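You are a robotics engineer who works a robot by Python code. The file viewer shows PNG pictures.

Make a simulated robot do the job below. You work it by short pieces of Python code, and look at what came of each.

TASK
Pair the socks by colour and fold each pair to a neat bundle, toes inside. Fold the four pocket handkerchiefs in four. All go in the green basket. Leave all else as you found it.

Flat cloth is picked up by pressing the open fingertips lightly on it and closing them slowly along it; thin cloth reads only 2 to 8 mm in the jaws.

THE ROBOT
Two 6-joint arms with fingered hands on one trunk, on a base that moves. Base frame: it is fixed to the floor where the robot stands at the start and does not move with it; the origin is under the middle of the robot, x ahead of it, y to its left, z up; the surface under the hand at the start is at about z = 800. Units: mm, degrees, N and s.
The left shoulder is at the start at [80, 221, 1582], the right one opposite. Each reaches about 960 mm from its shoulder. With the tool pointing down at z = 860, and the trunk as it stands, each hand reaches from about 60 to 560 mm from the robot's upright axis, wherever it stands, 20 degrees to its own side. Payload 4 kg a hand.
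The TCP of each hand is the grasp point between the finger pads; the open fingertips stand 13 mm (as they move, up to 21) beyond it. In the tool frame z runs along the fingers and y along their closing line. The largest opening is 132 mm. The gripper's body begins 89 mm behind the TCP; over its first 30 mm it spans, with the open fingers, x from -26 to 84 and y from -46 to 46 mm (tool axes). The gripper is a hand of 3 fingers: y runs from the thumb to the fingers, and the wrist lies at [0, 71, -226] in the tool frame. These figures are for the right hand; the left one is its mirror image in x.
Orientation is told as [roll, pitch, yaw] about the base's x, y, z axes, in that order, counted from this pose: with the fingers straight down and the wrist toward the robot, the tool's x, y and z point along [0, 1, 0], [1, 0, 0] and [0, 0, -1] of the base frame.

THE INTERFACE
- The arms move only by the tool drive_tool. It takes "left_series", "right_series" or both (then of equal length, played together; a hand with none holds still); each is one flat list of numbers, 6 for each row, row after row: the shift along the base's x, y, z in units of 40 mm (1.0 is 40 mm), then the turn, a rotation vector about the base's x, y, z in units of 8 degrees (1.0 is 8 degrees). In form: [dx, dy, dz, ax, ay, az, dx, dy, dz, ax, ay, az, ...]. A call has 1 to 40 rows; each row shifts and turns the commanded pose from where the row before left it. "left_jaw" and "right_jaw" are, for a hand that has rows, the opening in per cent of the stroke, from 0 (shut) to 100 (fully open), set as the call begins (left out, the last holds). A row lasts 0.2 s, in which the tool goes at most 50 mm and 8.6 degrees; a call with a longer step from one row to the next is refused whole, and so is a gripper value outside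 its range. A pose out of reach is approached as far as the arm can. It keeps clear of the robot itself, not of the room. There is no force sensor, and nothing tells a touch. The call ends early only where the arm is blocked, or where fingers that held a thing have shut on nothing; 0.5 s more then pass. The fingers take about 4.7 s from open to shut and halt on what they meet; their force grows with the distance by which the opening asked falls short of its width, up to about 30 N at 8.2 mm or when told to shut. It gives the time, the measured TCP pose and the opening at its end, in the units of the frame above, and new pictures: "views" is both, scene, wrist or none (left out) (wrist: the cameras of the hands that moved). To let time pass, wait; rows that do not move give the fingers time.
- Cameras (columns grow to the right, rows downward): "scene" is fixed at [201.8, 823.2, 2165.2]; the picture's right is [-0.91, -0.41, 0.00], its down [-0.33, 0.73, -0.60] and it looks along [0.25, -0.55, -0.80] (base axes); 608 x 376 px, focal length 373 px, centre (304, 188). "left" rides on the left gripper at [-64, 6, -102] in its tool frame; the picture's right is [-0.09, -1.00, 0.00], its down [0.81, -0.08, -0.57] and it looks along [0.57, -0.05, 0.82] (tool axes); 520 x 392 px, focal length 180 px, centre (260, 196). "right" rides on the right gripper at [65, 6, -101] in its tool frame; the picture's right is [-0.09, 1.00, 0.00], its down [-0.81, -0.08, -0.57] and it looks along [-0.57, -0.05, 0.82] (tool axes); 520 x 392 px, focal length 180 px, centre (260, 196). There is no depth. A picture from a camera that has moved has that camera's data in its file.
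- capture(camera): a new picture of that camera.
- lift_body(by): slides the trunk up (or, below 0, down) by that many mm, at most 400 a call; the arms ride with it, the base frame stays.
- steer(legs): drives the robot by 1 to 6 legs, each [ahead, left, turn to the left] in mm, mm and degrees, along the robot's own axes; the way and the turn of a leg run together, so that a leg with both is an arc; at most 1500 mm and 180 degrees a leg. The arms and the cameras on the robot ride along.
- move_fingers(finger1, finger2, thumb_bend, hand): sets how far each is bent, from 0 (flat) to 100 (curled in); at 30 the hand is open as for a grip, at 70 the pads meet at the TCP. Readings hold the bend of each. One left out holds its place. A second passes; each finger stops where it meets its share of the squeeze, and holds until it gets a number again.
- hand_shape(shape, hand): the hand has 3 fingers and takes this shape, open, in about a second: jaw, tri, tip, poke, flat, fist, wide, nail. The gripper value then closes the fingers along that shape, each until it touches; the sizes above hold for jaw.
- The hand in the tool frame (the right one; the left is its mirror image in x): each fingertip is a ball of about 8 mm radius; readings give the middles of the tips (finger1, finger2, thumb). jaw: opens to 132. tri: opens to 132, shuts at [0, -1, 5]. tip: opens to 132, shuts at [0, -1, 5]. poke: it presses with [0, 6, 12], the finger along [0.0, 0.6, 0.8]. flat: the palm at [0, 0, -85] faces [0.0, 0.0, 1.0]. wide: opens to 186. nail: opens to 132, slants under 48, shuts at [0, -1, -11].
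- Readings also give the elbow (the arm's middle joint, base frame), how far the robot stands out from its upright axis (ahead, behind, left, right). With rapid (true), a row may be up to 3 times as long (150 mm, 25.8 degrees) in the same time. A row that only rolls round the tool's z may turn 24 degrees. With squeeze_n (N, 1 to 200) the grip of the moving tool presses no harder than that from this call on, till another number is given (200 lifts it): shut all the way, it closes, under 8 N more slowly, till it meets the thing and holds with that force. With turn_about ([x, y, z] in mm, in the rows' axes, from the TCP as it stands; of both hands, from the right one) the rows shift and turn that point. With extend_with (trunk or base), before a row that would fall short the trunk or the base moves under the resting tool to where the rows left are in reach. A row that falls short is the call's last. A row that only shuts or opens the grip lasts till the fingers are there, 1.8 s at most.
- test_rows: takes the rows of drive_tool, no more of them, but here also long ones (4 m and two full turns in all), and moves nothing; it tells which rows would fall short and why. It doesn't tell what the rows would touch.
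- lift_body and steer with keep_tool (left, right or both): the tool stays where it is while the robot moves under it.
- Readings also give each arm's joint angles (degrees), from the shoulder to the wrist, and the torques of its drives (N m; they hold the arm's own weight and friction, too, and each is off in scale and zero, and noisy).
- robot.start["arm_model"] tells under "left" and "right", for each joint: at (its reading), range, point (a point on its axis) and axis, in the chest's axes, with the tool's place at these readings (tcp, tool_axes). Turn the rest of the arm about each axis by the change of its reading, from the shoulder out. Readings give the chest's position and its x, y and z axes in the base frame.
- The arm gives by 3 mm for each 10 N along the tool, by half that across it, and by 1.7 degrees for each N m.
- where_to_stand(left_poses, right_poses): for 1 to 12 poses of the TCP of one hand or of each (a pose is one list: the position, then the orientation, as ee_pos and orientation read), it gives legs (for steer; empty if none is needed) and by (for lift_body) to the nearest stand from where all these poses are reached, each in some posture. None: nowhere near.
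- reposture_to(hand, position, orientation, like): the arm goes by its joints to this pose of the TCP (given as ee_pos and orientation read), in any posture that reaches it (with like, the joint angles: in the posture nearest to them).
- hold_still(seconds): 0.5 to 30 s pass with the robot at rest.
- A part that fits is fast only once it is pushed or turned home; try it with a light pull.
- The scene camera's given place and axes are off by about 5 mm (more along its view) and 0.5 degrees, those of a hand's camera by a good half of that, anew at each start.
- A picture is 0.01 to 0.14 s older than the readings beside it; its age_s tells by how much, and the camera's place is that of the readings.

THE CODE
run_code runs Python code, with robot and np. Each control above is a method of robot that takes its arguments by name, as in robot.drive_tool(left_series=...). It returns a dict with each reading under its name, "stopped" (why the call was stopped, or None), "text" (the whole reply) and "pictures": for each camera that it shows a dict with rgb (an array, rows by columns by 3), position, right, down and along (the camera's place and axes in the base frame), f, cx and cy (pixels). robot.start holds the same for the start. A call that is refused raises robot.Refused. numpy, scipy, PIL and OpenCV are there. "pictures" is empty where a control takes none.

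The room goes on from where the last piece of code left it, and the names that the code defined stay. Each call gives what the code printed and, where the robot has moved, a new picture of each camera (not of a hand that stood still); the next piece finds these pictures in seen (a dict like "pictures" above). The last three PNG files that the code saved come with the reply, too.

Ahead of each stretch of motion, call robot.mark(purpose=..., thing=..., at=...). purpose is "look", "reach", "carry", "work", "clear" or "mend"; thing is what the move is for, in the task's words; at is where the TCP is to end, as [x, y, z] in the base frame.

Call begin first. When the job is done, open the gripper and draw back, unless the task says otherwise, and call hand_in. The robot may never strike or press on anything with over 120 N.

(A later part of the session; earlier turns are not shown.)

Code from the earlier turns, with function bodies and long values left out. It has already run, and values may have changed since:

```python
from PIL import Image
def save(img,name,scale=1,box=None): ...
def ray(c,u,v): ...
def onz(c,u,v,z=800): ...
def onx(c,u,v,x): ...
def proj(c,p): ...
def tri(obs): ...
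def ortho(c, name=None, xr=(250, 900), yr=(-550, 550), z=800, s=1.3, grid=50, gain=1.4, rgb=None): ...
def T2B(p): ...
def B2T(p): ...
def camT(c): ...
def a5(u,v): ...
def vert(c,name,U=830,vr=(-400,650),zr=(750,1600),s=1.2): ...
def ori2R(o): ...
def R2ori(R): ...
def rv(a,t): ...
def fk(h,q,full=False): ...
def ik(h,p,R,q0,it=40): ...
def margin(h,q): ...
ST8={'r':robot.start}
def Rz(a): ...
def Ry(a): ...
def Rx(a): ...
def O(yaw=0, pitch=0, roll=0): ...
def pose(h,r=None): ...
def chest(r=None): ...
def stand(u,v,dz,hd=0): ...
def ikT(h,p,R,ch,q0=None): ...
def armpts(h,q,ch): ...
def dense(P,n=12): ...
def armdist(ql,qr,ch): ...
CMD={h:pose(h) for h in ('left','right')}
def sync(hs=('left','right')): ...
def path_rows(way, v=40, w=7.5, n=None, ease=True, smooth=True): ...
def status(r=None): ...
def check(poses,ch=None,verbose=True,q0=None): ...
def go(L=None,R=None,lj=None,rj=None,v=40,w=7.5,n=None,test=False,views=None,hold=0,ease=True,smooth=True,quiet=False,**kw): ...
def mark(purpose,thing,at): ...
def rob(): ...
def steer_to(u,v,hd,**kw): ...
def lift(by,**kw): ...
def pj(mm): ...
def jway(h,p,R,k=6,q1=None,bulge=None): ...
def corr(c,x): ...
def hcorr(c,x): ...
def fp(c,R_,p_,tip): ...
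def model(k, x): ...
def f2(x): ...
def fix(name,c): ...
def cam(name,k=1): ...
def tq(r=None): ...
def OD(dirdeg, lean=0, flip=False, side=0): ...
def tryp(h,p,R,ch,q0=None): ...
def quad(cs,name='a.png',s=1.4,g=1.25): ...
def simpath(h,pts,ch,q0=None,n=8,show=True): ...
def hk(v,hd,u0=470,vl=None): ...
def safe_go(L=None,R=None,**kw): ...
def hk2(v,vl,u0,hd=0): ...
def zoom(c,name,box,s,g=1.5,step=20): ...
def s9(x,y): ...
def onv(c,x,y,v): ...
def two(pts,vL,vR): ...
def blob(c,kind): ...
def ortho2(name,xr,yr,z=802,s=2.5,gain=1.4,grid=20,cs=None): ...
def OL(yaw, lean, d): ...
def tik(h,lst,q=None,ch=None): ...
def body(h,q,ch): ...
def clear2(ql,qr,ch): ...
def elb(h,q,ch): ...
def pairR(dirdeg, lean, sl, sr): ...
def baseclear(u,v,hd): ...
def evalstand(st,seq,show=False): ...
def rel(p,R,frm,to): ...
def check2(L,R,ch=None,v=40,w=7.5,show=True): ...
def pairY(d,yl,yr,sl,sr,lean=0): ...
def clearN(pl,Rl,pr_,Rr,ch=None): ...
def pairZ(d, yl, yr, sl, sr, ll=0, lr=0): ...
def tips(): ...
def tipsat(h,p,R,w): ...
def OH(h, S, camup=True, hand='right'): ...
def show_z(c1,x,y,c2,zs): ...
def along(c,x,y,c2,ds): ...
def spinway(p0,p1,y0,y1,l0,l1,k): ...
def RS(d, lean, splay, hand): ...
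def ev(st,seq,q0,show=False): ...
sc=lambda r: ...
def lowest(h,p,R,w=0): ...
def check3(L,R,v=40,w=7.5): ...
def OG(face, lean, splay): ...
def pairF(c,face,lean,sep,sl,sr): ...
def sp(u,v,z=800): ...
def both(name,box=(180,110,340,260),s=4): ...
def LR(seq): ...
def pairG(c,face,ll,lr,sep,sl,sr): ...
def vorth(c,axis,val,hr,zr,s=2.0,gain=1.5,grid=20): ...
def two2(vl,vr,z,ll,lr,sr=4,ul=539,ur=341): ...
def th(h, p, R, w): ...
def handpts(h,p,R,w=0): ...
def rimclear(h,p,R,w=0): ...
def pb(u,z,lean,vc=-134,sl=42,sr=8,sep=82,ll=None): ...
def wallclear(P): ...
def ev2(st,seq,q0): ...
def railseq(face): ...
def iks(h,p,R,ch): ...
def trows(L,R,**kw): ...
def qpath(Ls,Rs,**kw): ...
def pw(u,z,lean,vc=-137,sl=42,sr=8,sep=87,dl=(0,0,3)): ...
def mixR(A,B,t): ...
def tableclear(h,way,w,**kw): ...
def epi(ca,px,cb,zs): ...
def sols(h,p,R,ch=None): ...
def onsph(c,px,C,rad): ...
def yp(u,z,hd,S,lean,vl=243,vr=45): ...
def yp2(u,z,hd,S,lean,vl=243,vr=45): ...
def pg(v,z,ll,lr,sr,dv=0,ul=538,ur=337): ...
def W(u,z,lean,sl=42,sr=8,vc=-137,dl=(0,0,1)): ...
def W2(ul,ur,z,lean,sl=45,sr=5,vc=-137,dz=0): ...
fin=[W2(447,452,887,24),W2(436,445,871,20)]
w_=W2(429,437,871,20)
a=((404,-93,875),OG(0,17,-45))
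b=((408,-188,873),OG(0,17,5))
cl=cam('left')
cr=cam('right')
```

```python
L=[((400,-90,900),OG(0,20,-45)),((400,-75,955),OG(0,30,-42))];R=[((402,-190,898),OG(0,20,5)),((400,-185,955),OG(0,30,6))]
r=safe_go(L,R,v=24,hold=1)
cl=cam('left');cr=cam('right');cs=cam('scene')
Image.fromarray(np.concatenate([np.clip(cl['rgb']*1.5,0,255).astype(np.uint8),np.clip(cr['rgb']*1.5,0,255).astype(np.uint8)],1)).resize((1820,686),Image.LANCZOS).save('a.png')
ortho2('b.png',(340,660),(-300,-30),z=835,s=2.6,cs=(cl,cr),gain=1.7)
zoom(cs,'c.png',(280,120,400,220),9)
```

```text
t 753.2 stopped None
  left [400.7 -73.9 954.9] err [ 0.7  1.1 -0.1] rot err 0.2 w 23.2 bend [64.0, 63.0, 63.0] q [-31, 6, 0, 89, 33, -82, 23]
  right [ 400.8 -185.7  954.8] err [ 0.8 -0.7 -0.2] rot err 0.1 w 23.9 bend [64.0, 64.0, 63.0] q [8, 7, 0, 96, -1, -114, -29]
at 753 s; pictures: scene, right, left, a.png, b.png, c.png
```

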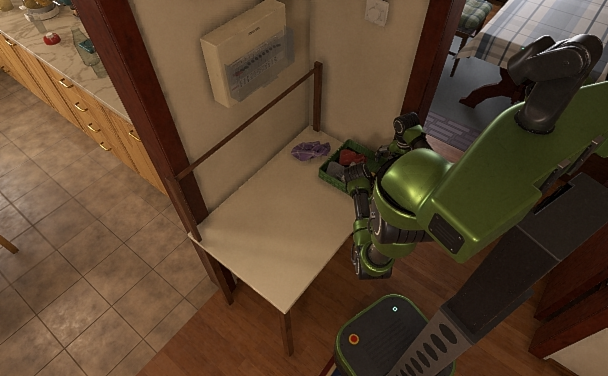

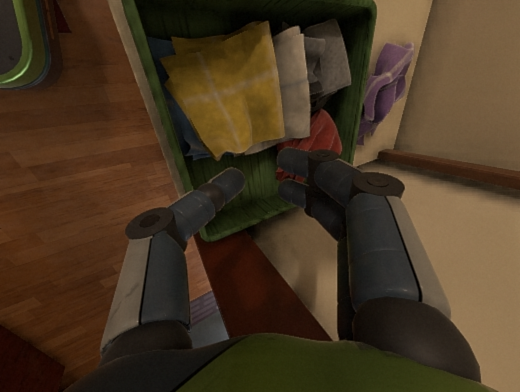

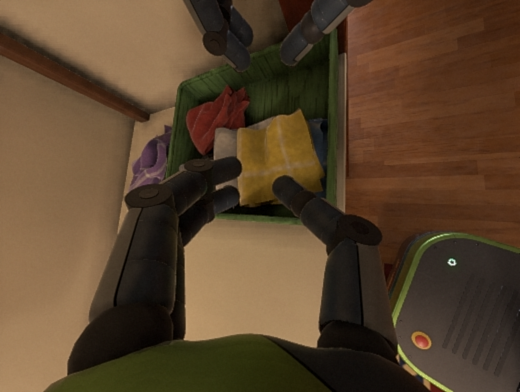

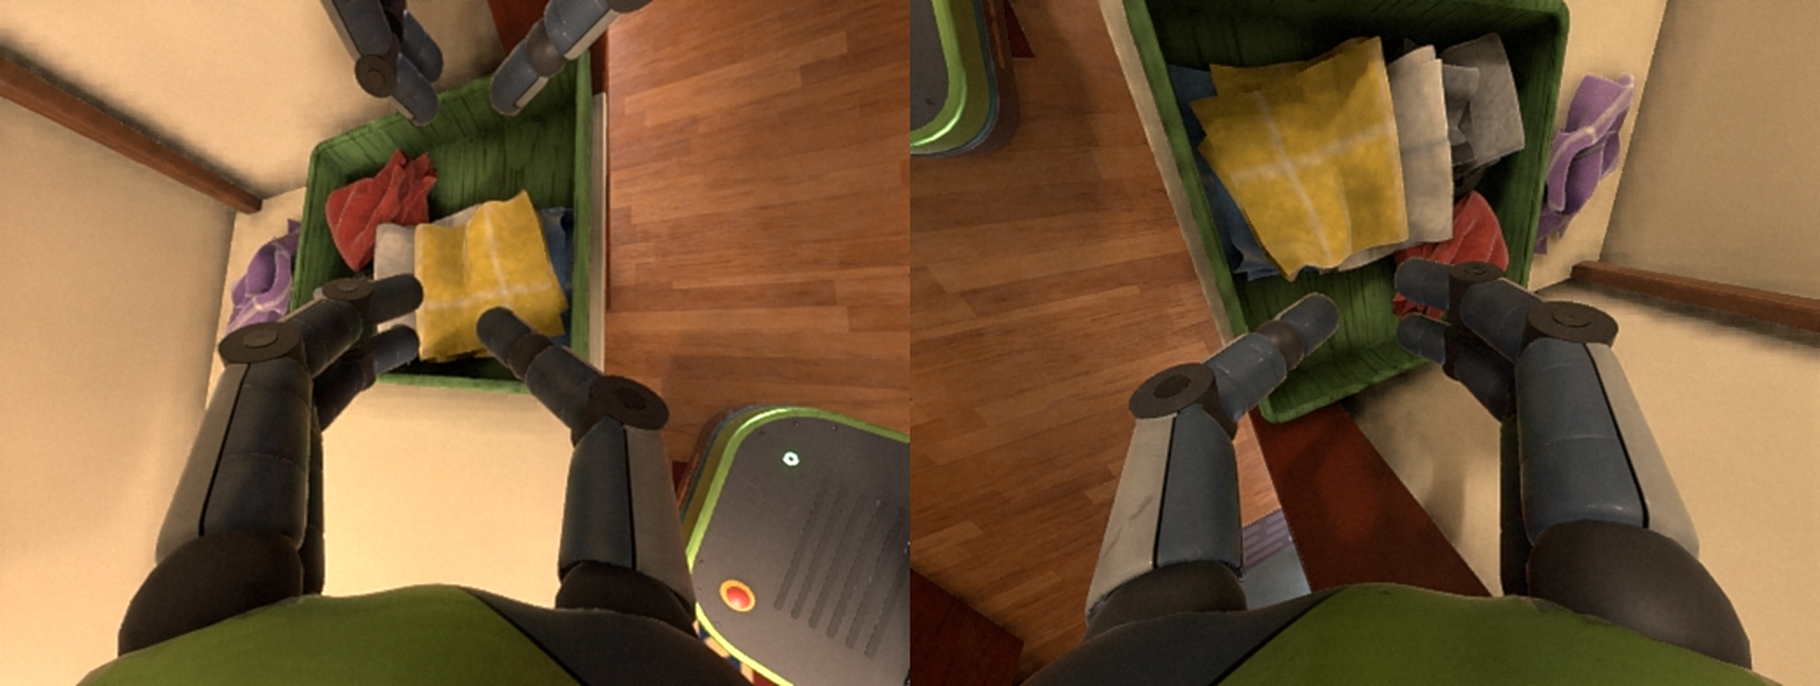

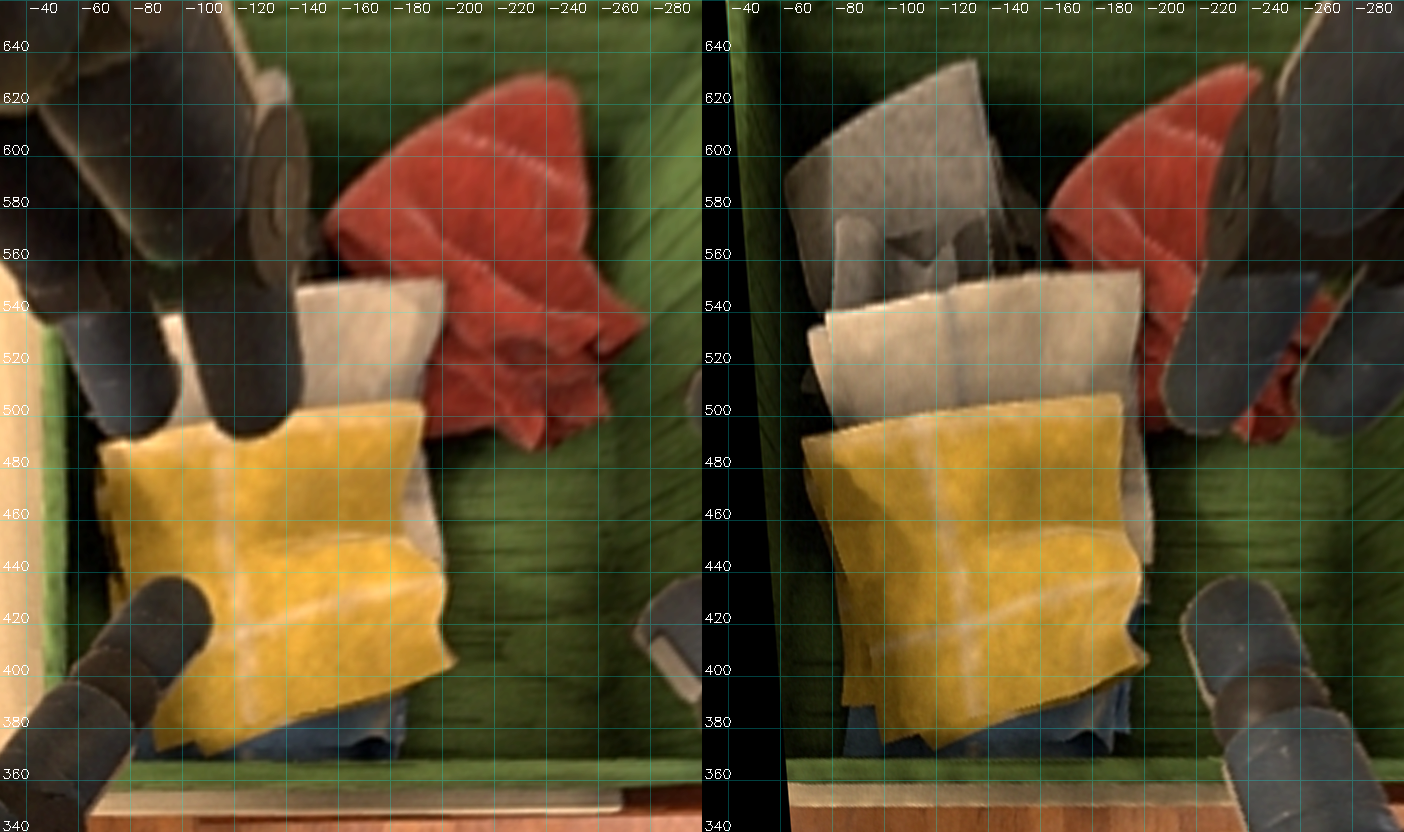

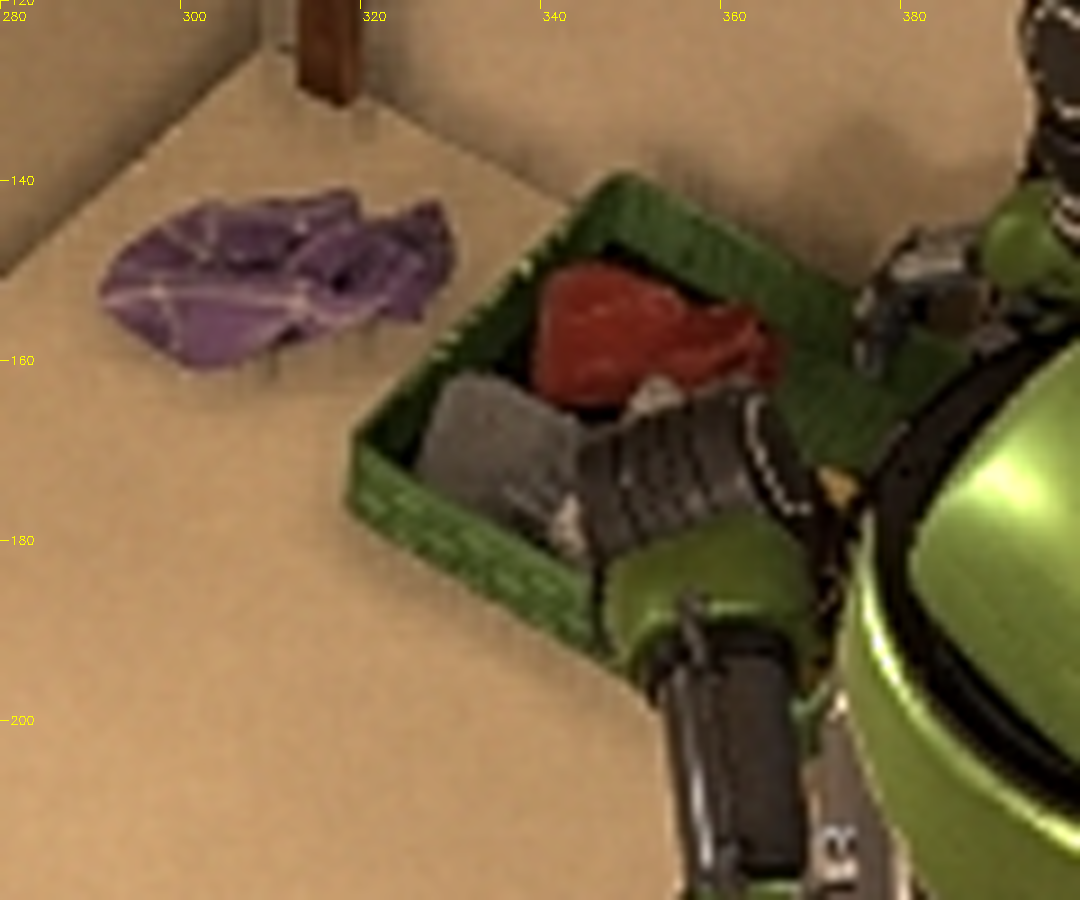

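```python
zoom(cr,'a.png',(345,25,435,160),8,1.6,10)
zoom(cl,'b.png',(115,110,195,205),9,1.6,10)
cs=cam('scene',4)
zoom(cs,'c.png',(285,132,340,168),18,1.6,10)
```

```text
at 753 s; pictures: a.png, b.png, c.png
```

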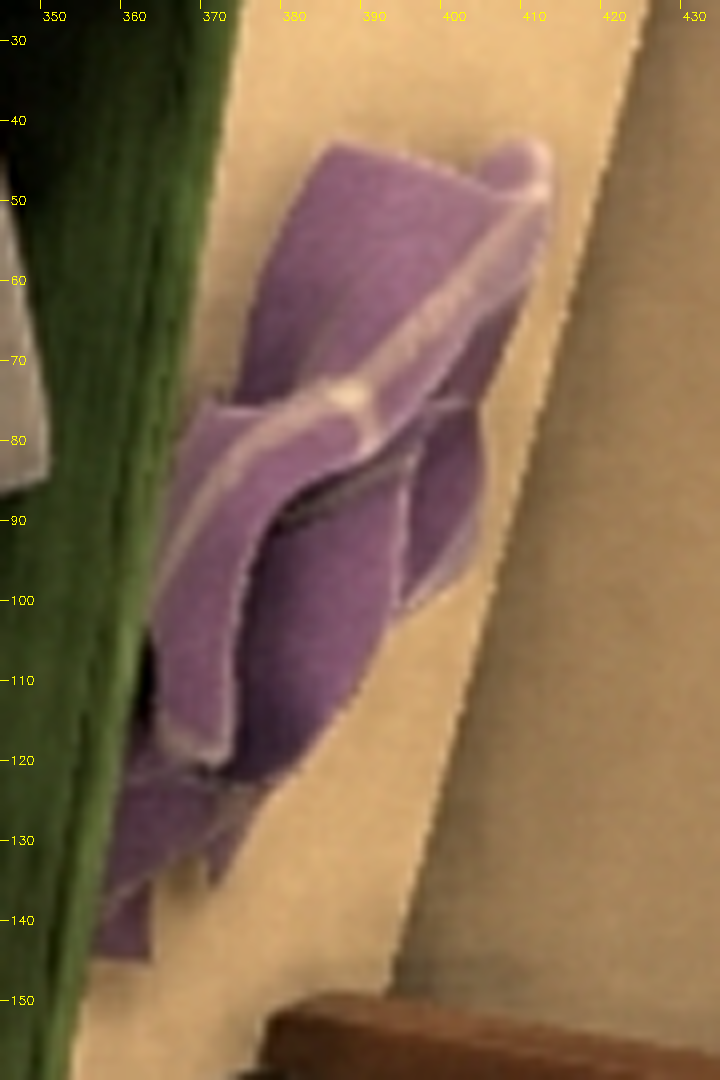

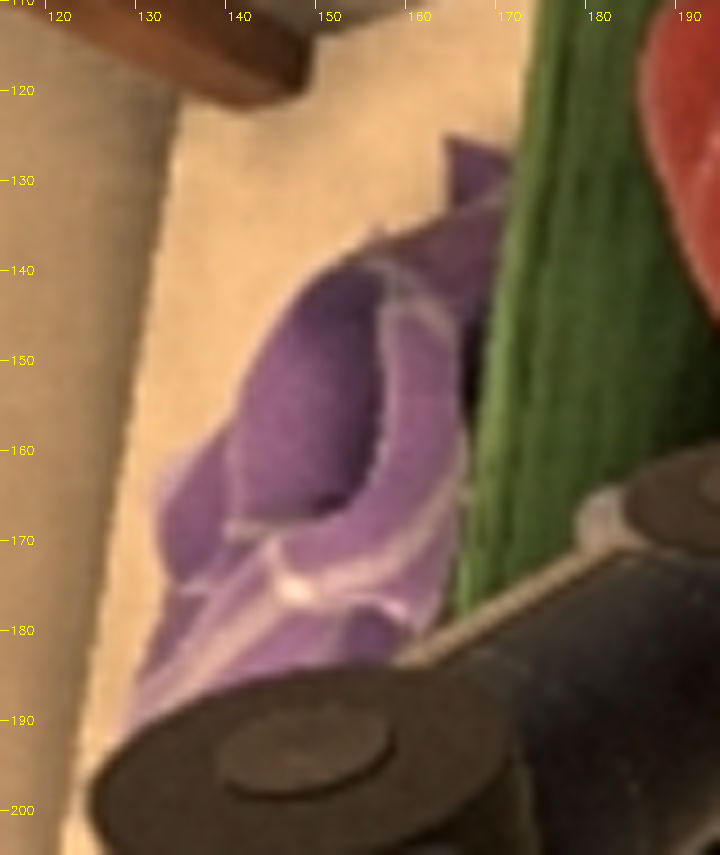

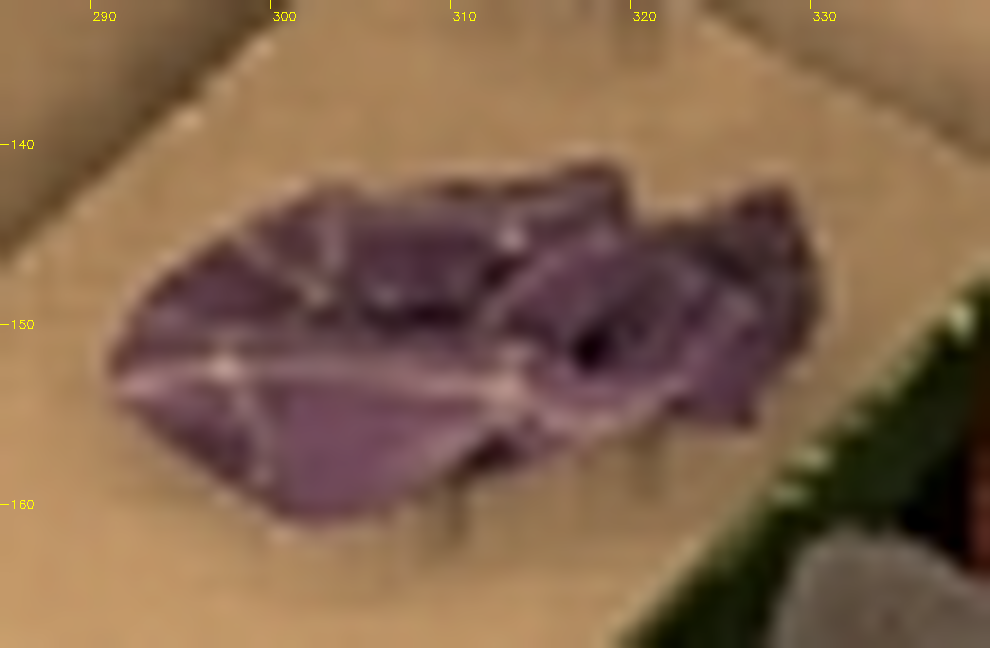

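```python
print('cross near',tri([(cr,388.5,74.5),(cl,147.7,175.7),(cs,313.2,153.3)]))
print('tip',tri([(cr,412,47),(cs,291.3,153)]))
print('corner725',tri([(cr,363.5,145),(cl,164.3,124.8),(cs,328,142.3)]))
print('corner765',tri([(cr,371.5,135.5),(cl,157,135),(cs,319,141)]))
print('left bulge',tri([(cr,386.5,43),(cs,302,161)]))
print('corner680',onz(cs,326.8,155.8,804))
S2=(106,66,-12)
print(baseclear(*S2))
for dz in(-70,-130,-190):
    ch=stand(S2[0],S2[1],dz,S2[2])
    for p,R_ in [((690,-176,812),OG(0,20,-5)),((690,-176,812),OG(0,5,-5)),((750,-140,825),OG(0,20,-5)),((800,-90,825),OG(0,25,0)),((700,-150,930),OG(0,30,-3))]:
        s=sols('right',p,R_,ch);print(dz,p,[(np.round(q).astype(int).tolist(),round(margin('right',q))) for q in s])
print(chest())
```

```text
cross near (array([ 722.36491167, -124.73069233,  839.2473483 ]), [np.float64(1.719809911460357), np.float64(1.7762743802536818), np.float64(0.41787332001776933)])
tip (array([822.63652688, -82.10608726, 813.99447189]), [np.float64(2.4773743090235905), np.float64(2.4773743090237725)])
corner725 (array([ 721.30325739, -246.42841443,  818.29815035]), [np.float64(1.9519337186499244), np.float64(0.4228310599053033), np.float64(2.1902035554201817)])
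corner765 (array([ 770.4498447 , -237.62238525,  802.20309009]), [np.float64(1.7753409144758987), np.float64(0.7273056655956751), np.float64(1.2206201551007203)])
left bulge (array([752.06710413, -76.48487032, 807.50063208]), [np.float64(0.9593460748193712), np.float64(0.9593460748194574)])
corner680 [ 678.94495066 -178.37942289  804.        ]
62.906060297106144
-70 (690, -176, 812) [([-12, 37, 0, 26, -3, -83, 3], 24)]
-70 (690, -176, 812) []
-70 (750, -140, 825) []
-70 (800, -90, 825) []
-70 (700, -150, 930) [([-13, 21, 0, 73, -1, -104, 3], 11)]
-130 (690, -176, 812) [([-12, 28, 0, 52, -3, -100, 2], 15)]
-130 (690, -176, 812) []
-130 (750, -140, 825) [([-15, 54, 0, 6, -2, -80, 6], 4), ([-15, 48, 0, 19, -2, -87, 6], 17)]
-130 (800, -90, 825) []
-130 (700, -150, 930) [([-13, 21, 0, 82, -1, -113, 3], 2)]
-190 (690, -176, 812) [([-11, 26, 0, 66, -4, -112, 1], 3)]
-190 (690, -176, 812) []
-190 (750, -140, 825) [([-15, 39, 0, 46, -2, -105, 5], 10)]
-190 (800, -90, 825) [([-17, 50, 0, 25, 2, -90, 5], 23)]
-190 (700, -150, 930) []
(array([ -39.97073219,  206.6116903 , 1515.2       ]), array([[ 0.95063287,  0.3104025 ,  0.00593459],
       [-0.31028166,  0.9505594 , -0.00956664],
       [-0.0086    ,  0.0073    ,  0.9999    ]]))
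at 753 s; pictures: none, as the robot has not moved
```

```python
cur=rob();print(cur)
S2=(106,72,-12);print(baseclear(*S2))
pr,Rr=rel((688,-150,935),OG(0,36,-3),S2,cur)
pl,Rl=rel((440,250,1010),OG(-15,50,-20),S2,cur)
print(pr,pl)
L=[((400,40,1000),OG(-5,40,-35)),((360,220,1015),OG(-15,48,-25)),(pl,Rl)]
R=[((430,-160,965),OG(-2,33,3)),((470,-110,955),OG(-4,35,0)),(pr,Rr)]
check3(L,R);go(L,R,test=True);
# wall clearance of the right hand while driving
for f in np.linspace(0,1,5):
    S=np.array(cur)*(1-f)+np.array(S2)*f
    p_,R_=rel(pr,Rr,cur,S);print(np.round(p_),wallclear(handpts('right',p_,R_,50)),round(baseclear(*S)))
```

```text
(np.float64(-50.45899214890344), np.float64(221.3468999360888), -18.1)
68.16886787565467
[504.6550675  -61.24181318 935.        ] [ 300.56488589  362.84685417 1010.        ]
[47, 74, 97, 116, 137, 161, 186, 213, 239, 266, 288, 251, 226] [2, 2, 3, 4, 5, 6, 7, 8, 9, 10, 11, 10, 10]
check rows 13 err {'left': np.float64(0.1), 'right': np.float64(0.3)} margin {'left': 10, 'right': 2} armdist 125 {'left': [48, -40, 0, 137, 16, -103, -63], 'right': [-14, 13, 0, 84, -2, -101, 4]}
left hand would fall short: row 10, 11, 12, 13 (row 10: the arm would meet the robot's body; short by 16.0 mm and 0.0 degrees; no clear posture reaches the last pose from here; it does with the base 100.0 mm ahead and 0.0 to the left; it does with the tool turned by [-11.0, -9.0, 3.0] degrees about the base axes; with extend_with the robot looks for a place from which the rows are in reach)
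left fingertips at the last pose, as now bent (base frame): [[382.0, 264.0, 1023.0], [400.0, 279.0, 1018.0], [370.0, 286.0, 992.0]]
right fingertips at the last pose, as now bent (base frame): [[498.0, -175.0, 941.0], [488.0, -197.0, 941.0], [463.0, -175.0, 919.0]]
[505. -61. 935.] 184 148
[551. -84. 935.] 168 148
[ 597. -106.  935.] 148 162
[ 643. -128.  935.] 124 122
[ 688. -150.  935.] 100 68
at 753 s; pictures: scene
```

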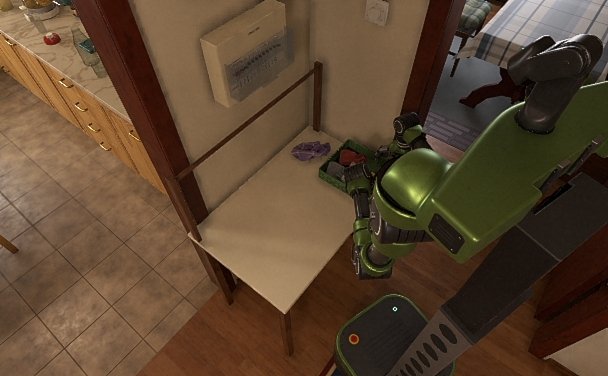

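```python
pl,Rl=rel((570,150,1000),OG(-20,50,-25),S2,cur)
L=[((415,40,995),OG(-8,40,-36)),((425,160,1005),OG(-18,47,-28)),(pl,Rl)]
R=[((430,-160,962),OG(-2,35,3)),((470,-110,955),OG(-4,37,0)),(pr,Rr)]
mark('reach','purple handkerchief',(688,-150,935))
r=safe_go(L,R,rj=32,v=44)
r=steer_to(*S2)
cl=cam('left');cr=cam('right');cs=cam('scene')
Image.fromarray(np.concatenate([np.clip(cl['rgb']*1.4,0,255).astype(np.uint8),np.clip(cr['rgb']*1.4,0,255).astype(np.uint8)],1)).resize((1820,686),Image.LANCZOS).save('a.png')
ortho(cr,'b.png',xr=(630,880),yr=(-300,-30),z=815,s=3.6,grid=20,gain=1.5);
```

```text
t 756.2 stopped None
  left [420.3 249.9 999.5] err [ 1.1  0.3 -0.5] rot err 0.1 w 23.2 bend [64.0, 63.0, 63.0] q [16, -18, 0, 121, 21, -103, -37]
  right [505.4 -62.2 934.8] err [ 0.7 -0.9 -0.2] rot err 0.3 w 43.3 bend [58.0, 57.0, 57.0] q [-16, 13, 0, 84, -2, -101, 5]
robot [103.6  69.8 -11.9]
t 758.8 stopped None
  left [570.2 151.9 998.9] err [0. 0. 0.] rot err 0.0 w 23.2 bend [64.0, 63.0, 63.0] q [16, -18, 0, 121, 21, -103, -37]
  right [ 687.9 -150.1  935. ] err [0. 0. 0.] rot err 0.0 w 43.3 bend [57.0, 57.0, 57.0] q [-16, 13, 0, 84, -2, -101, 5]
at 759 s; pictures: scene, right, left, a.png, b.png
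```

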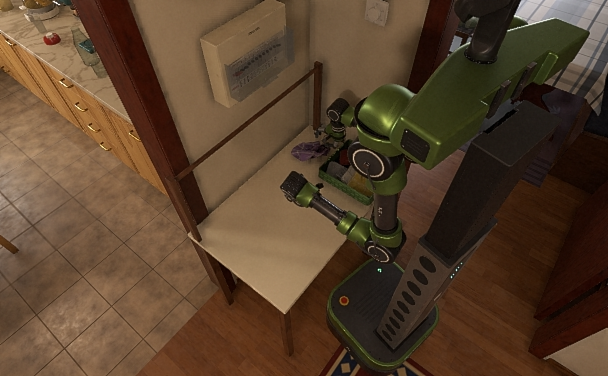

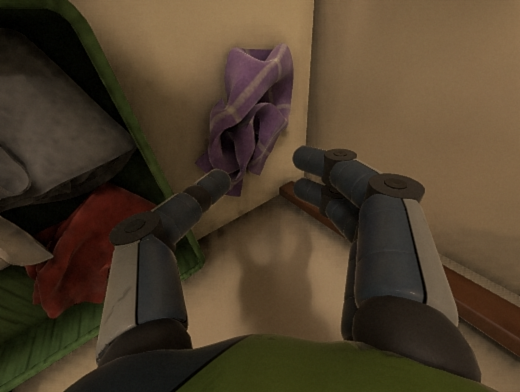

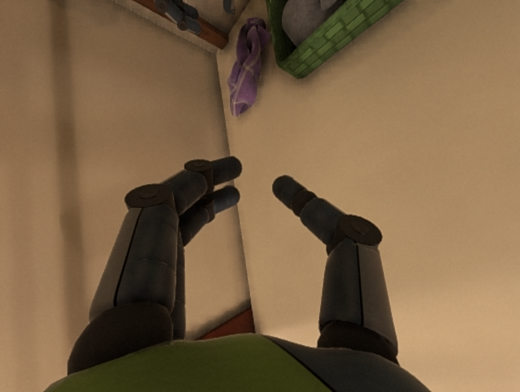

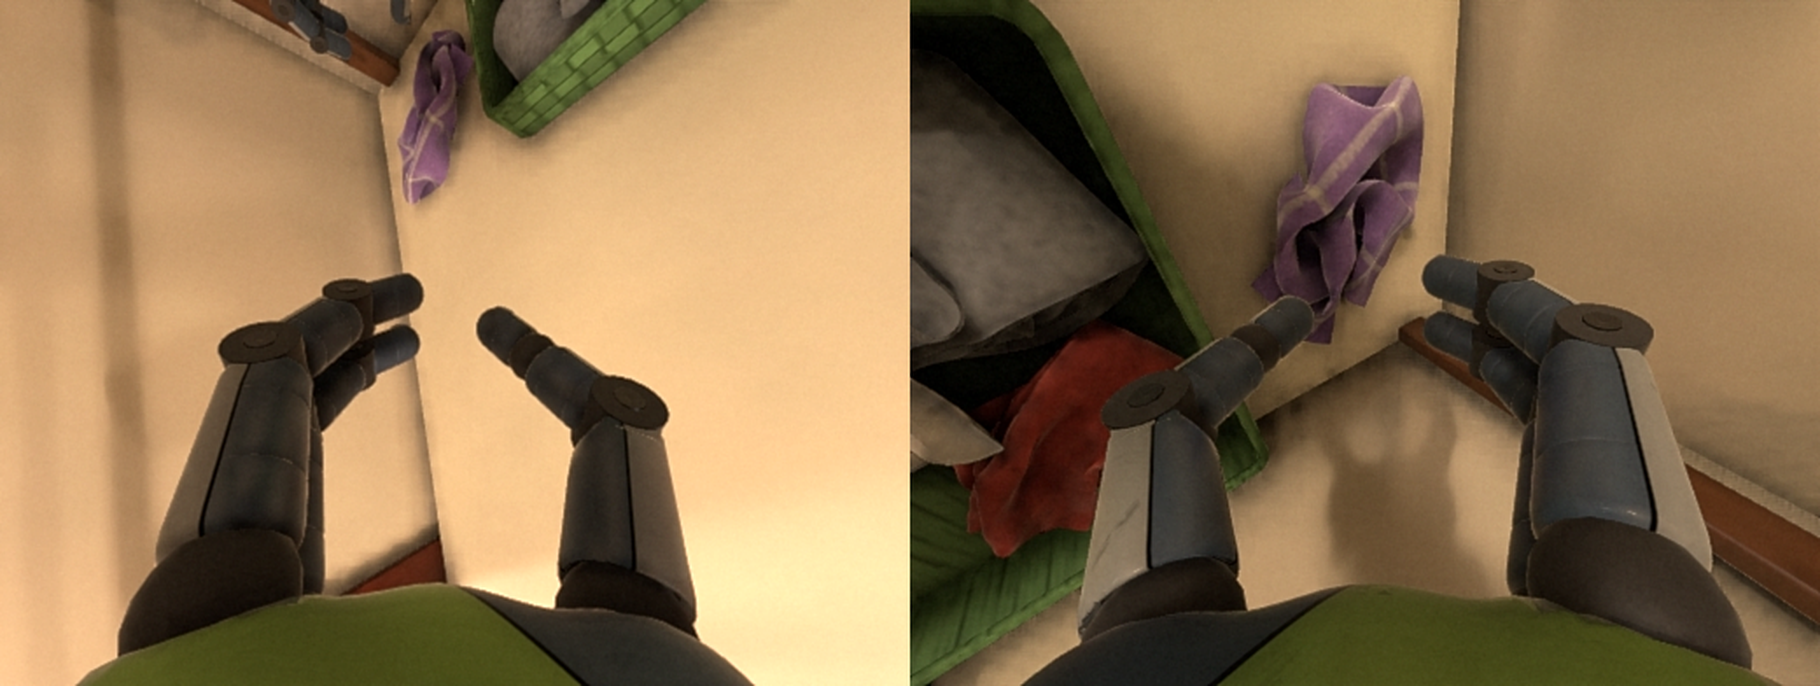

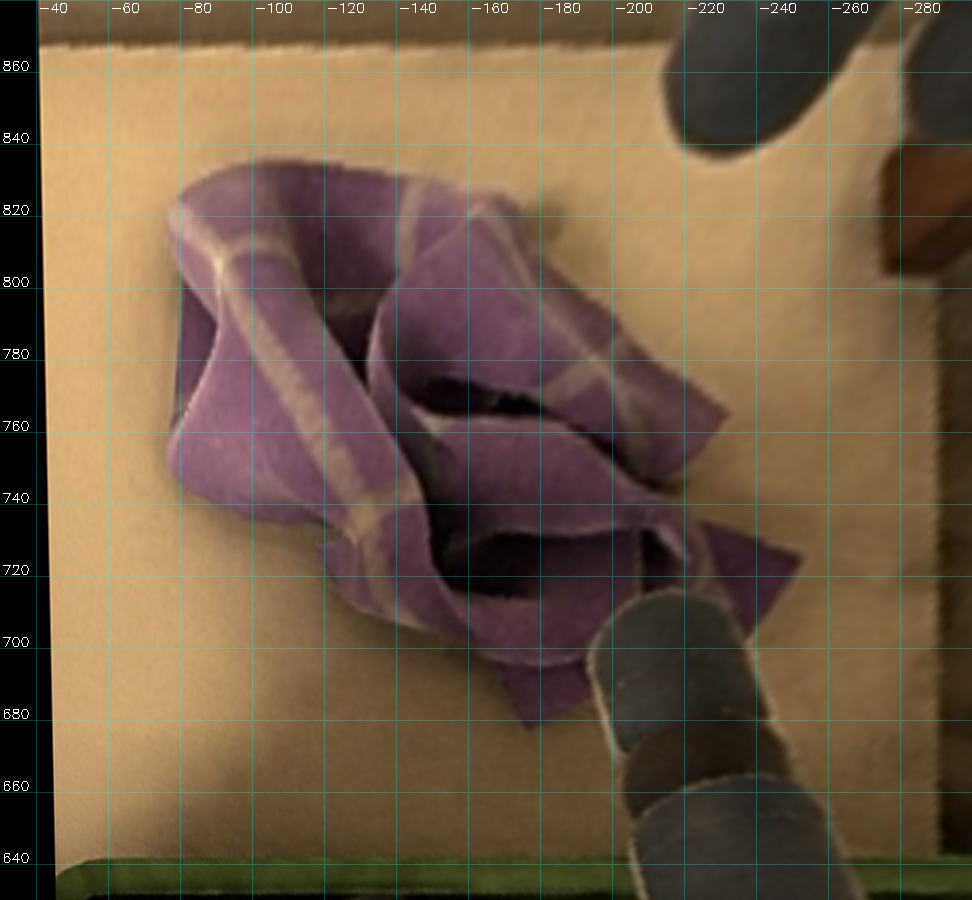

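```python
cr=cam('right',4);cl=cam('left',4)
zoom(cr,'a.png',(185,35,305,205),7,1.9,10)
zoom(cl,'b.png',(215,10,285,125),9,1.7,10)
P0=cr
```

```text
at 759 s; pictures: a.png, b.png
```

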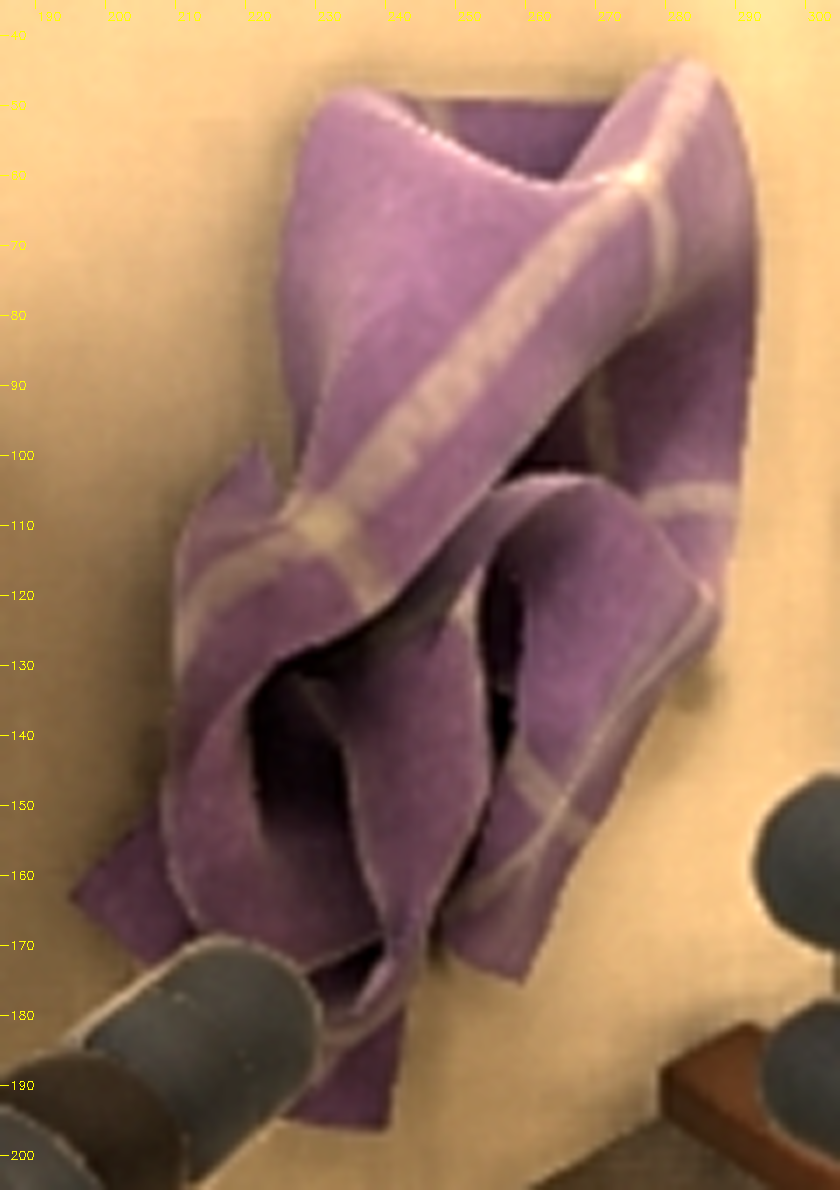

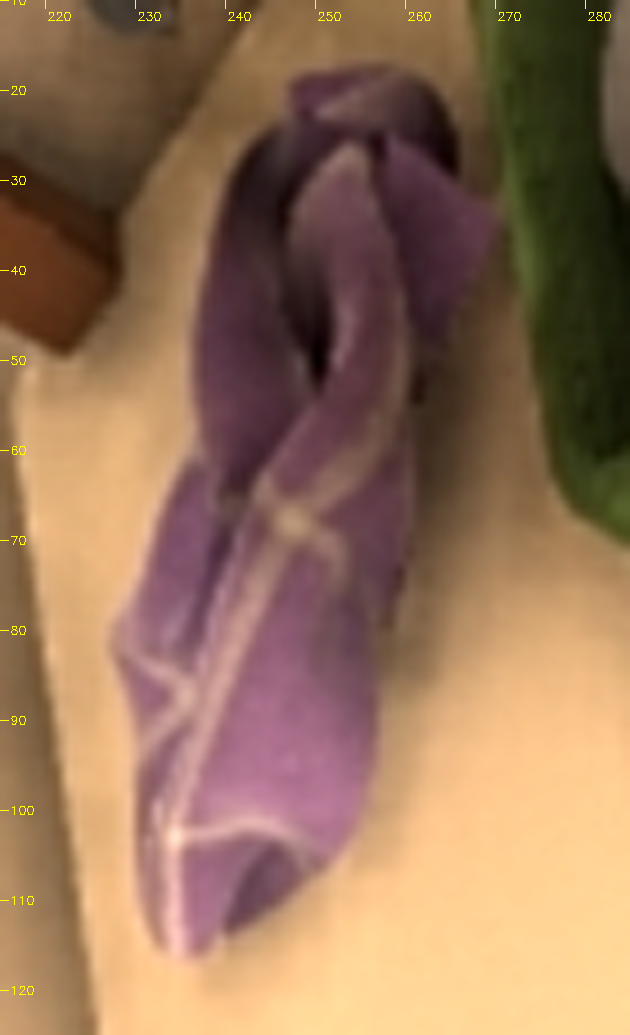

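```python
print('cross near',tri([(cr,229,110),(cl,247.3,68),(cs,313.2,153.3)]))
print('cross far',tri([(cr,276,60),(cl,234.5,103),(cs,297.5,152.3)]))
print('ridge edge',tri([(cr,236.5,121.5),(cl,243.5,64.5)]))
print('ridge edge2',tri([(cr,277,80),(cl,230,102)]))
print('bulge',tri([(cr,233,48),(cl,251,106)]))
print('C1',tri([(cr,193,163),(cl,270.5,35)]))
print('C2',tri([(cr,240.5,196),(cl,247,19)]))
ST8['r']['chest'] if 'chest' in ST8['r'] else None
for dz in(-70,-110,-140,-170):
    ch=stand(rob()[0],rob()[1],dz,rob()[2]);ch=(ch[0]+(chest()[0]-stand(rob()[0],rob()[1],-70,rob()[2])[0]),chest()[1])
    for p,R_ in [((745,-118,826),OD(-55,25)),((745,-118,826),OD(-45,15)),((745,-118,870),OD(-55,25))]:
        s=sols('right',p,R_,ch);print(dz,p,[(np.round(q).astype(int).tolist(),round(margin('right',q))) for q in s])
```

```text
cross near (array([ 723.81789469, -126.06809873,  836.05238616]), [np.float64(0.3263572320564604), np.float64(1.0240537159760073), np.float64(0.9844242483183031)])
cross far (array([792.05453231, -90.40144132, 829.53240257]), [np.float64(1.7427697197193588), np.float64(0.9701972011536585), np.float64(1.3598288920635488)])
ridge edge (array([ 730.2556419 , -137.86650378,  837.90045976]), [np.float64(1.4354196184433077), np.float64(1.4354196184432455)])
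ridge edge2 (array([ 809.23081529, -108.43502696,  821.37984028]), [np.float64(6.211265785220224), np.float64(6.211265785220486)])
bulge (array([760.83876252, -74.54693601, 803.33807097]), [np.float64(3.0507159405176676), np.float64(3.050715940517745)])
C1 (array([ 679.15959906, -181.99216141,  799.61107833]), [np.float64(1.0832180615939346), np.float64(1.0832180615940523)])
C2 (array([ 727.40451004, -255.93510441,  810.7363833 ]), [np.float64(0.310136875782734), np.float64(0.31013687578273286)])
-70 (745, -118, 826) []
-70 (745, -118, 826) []
-70 (745, -118, 870) [([-18, 40, 0, 32, 14, -79, 58], 30)]
-110 (745, -118, 826) [([-18, 41, 0, 30, 14, -78, 57], 28)]
-110 (745, -118, 826) []
-110 (745, -118, 870) [([-18, 36, 0, 47, 13, -90, 60], 25)]
-140 (745, -118, 826) [([-18, 37, 0, 43, 13, -86, 59], 29)]
-140 (745, -118, 826) [([-15, 44, 0, 29, 18, -90, 45], 25)]
-140 (745, -118, 870) [([-18, 34, 0, 54, 13, -96, 61], 19)]
-170 (745, -118, 826) [([-18, 35, 0, 51, 13, -93, 61], 22)]
-170 (745, -118, 826) [([-15, 41, 0, 41, 19, -98, 48], 17)]
-170 (745, -118, 870) [([-18, 34, 0, 60, 14, -101, 63], 14)]
at 759 s; pictures: none, as the robot has not moved
```

```python
c0,Rc=chest()
for dz in(0,-40,-60,-80):
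    ch=(c0+[0,0,dz],Rc)
    for p,R_ in [((745,-118,826),OD(-62,6,False,30)),((745,-118,875),OD(-62,6,False,30))]:
        s=sols('right',p,R_,ch);print(dz,p,[(np.round(q).astype(int).tolist(),round(margin('right',q))) for q in s])
Rg=OD(-62,6,False,30)
P=handpts('right',(745,-118,826),Rg,48);print(np.round(P))
print(np.array([745,-118,826])+Rg@[0,71,-226])
```

```text
0 (745, -118, 826) [([-5, 32, 0, 31, 48, -70, 26], 29)]
0 (745, -118, 875) [([-5, 26, 0, 52, 45, -79, 36], 36)]
-40 (745, -118, 826) [([-5, 26, 0, 49, 46, -78, 35], 37)]
-40 (745, -118, 875) [([-5, 23, 0, 62, 45, -85, 42], 30)]
-60 (745, -118, 826) [([-5, 25, 0, 55, 45, -81, 38], 34)]
-60 (745, -118, 875) [([-5, 23, 0, 66, 44, -88, 45], 27)]
-80 (745, -118, 826) [([-5, 24, 0, 60, 45, -84, 41], 31)]
-80 (745, -118, 875) [([-5, 22, 0, 70, 44, -90, 47], 25)]
[[ 769. -139.  830.    9.]
 [ 751. -149.  818.    9.]
 [ 735.  -90.  819.    9.]
 [ 769. -145.  835.    9.]
 [ 751. -155.  823.    9.]
 [ 730.  -86.  823.    9.]
 [ 769. -151.  840.   10.]
 [ 751. -161.  828.   10.]
 [ 726.  -82.  826.   10.]
 [ 769. -156.  844.   10.]
 [ 751. -166.  832.   10.]
 [ 721.  -77.  830.   10.]
 [ 769. -162.  849.   10.]
 [ 751. -172.  837.   10.]
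 [ 716.  -73.  833.   10.]
 [ 769. -162.  849.   10.]
 [ 751. -172.  837.   10.]
 [ 716.  -73.  833.   10.]
 [ 767. -166.  855.   11.]
 [ 749. -176.  843.   11.]
 [ 711.  -71.  839.   11.]
 [ 765. -171.  861.   12.]
 [ 747. -180.  849.   12.]
 [ 706.  -69.  845.   12.]
 [ 764. -175.  868.   12.]
 [ 745. -185.  856.   12.]
 [ 701.  -66.  850.   12.]
 [ 762. -179.  874.   13.]
 [ 743. -189.  862.   13.]
 [ 697.  -64.  856.   13.]
 [ 762. -179.  874.   13.]
 [ 743. -189.  862.   13.]
 [ 697.  -64.  856.   13.]
 [ 752. -173.  884.   13.]
 [ 734. -183.  872.   13.]
 [ 694.  -74.  868.   13.]
 [ 742. -167.  894.   14.]
 [ 724. -177.  882.   14.]
 [ 692.  -83.  879.   14.]
 [ 732. -161.  904.   14.]
 [ 714. -171.  892.   14.]
 [ 689.  -93.  891.   14.]
 [ 723. -155.  914.   14.]
 [ 704. -165.  902.   14.]
 [ 687. -102.  902.   14.]
 [ 748. -111.  946.   22.]
 [ 689. -134.  925.   42.]
 [ 675. -169.  975.   42.]
 [ 665. -214. 1027.   62.]]
[ 664.55643464 -213.98937571 1027.07678271]
at 759 s; pictures: none, as the robot has not moved
```

```python
R=[((725,-125,905),mixR(OG(0,36,-3),Rg,0.6)),((742,-110,865),Rg),((743,-110,823),Rg)]
mark('reach','purple handkerchief',(743,-110,823))
r=safe_go(None,R,rj=35,v=22,hold=1)
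cr=cam('right');cl=cam('left')
zoom(cr,'a.png',(130,40,400,280),4,1.8,20)
zoom(cl,'b.png',(195,0,295,125),8,1.7,10);tips()
```

```text
t 761.9 stopped None
  left [570.3 151.2 999. ] err [ 0.2 -0.7  0.1] rot err 0.1 w 23.2 bend [64.0, 63.0, 63.0] q [16, -18, 0, 122, 21, -103, -37]
  right [ 742.8 -110.3  822.1] err [-0.2 -0.3 -0.9] rot err 0.4 w 46.7 bend [56.0, 56.0, 56.0] q [-8, 31, 0, 33, 48, -69, 28]
left [[-12.6, 18.9, 5.3], [11.7, 18.9, 4.8], [-0.8, -19.8, 4.6]] [[576.7, 134.3, 1013.8], [591.3, 152.6, 1007.5], [560.2, 152.0, 981.4]]
right [[10.9, 31.9, 5.6], [-12.3, 30.7, 5.0], [-0.1, -32.3, 3.5]] [[767.3, -133.8, 825.4], [748.8, -142.3, 814.2], [730.7, -80.7, 816.3]]
at 762 s; pictures: scene, right, a.png, b.png
```

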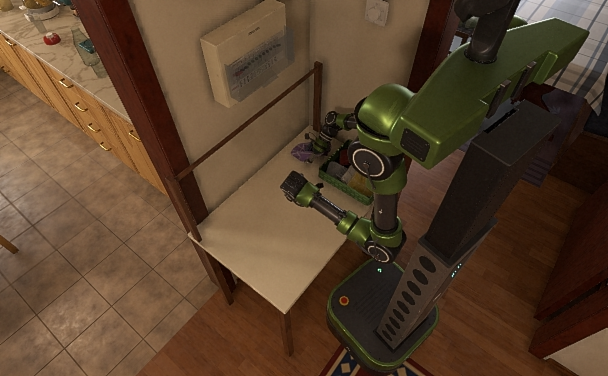

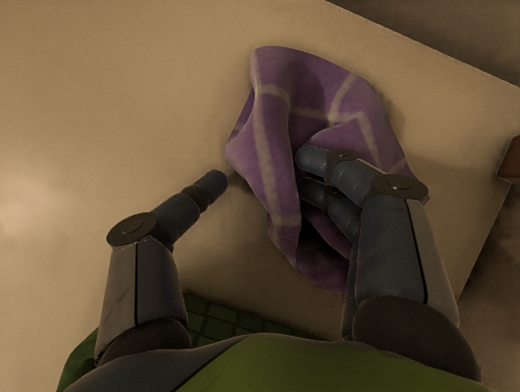

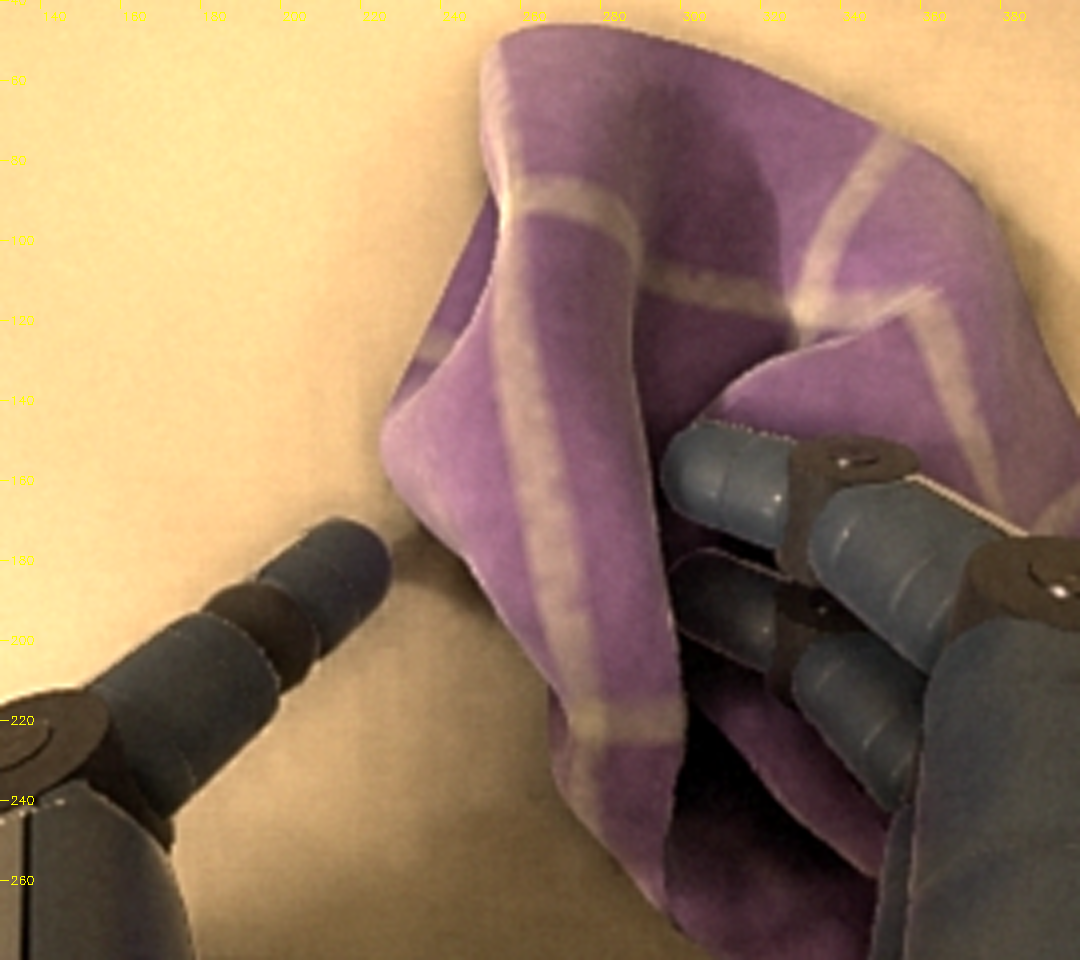

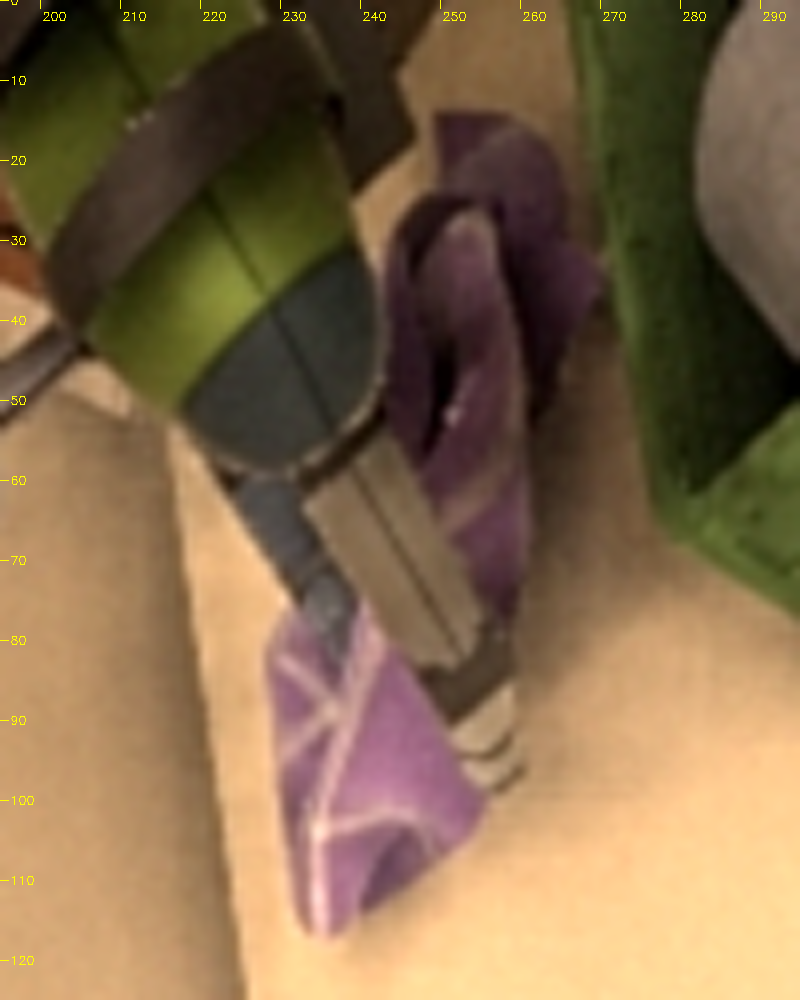

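```python
r=go(None,[((743,-111,823),Rg)],rj=0,n=1,hold=9);tips()
Rh=OH(25,62,True,'right')
R=[((738,-106,900),mixR(Rg,Rh,0.15)),((720,-85,1010),mixR(Rg,Rh,0.6)),((690,-50,1100),Rh),((650,-30,1140),Rh)]
mark('carry','purple handkerchief',(650,-30,1140))
check3([CMD['left']]*4,R)
r=safe_go(None,R[:1],v=20,hold=0)
cr=cam('right');zoom(cr,'a.png',(130,40,400,280),4,1.8,20)
```

```text
t 764.6 stopped None
  left [570.4 151.2 998.9] err [ 0.3 -0.7  0. ] rot err 0.1 w 23.2 bend [64.0, 63.0, 63.0] q [16, -18, 0, 121, 21, -103, -37]
  right [ 743.7 -110.8  823.1] err [0.7 0.2 0.1] rot err 0.4 w 0.0 bend [70.0, 70.0, 70.0] q [-8, 31, 0, 33, 48, -69, 28]
left [[-12.6, 18.9, 5.3], [11.7, 18.9, 4.8], [-0.8, -19.8, 4.6]] [[576.8, 134.4, 1013.7], [591.4, 152.7, 1007.4], [560.3, 152.0, 981.3]]
right [[12.1, 4.7, 6.9], [-12.5, 7.0, 6.6], [0.1, -6.6, 5.6]] [[758.3, -109.1, 823.6], [740.3, -121.2, 811.8], [743.7, -104.0, 817.8]]
[243, 233, 224, 217, 210, 203, 196, 186, 178, 176] [13, 13, 13, 13, 13, 13, 13, 13, 13, 13]
t 766.9 stopped None
  left [570.5 151.1 998.9] err [ 0.4 -0.7  0. ] rot err 0.1 w 23.2 bend [64.0, 63.0, 63.0] q [16, -18, 0, 121, 21, -103, -37]
  right [ 738.3 -106.2  899.3] err [ 0.3 -0.2 -0.7] rot err 0.2 w 0.0 bend [71.0, 71.0, 70.0] q [-7, 20, 0, 63, 48, -80, 38]
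at 767 s; pictures: scene, right, a.png
```

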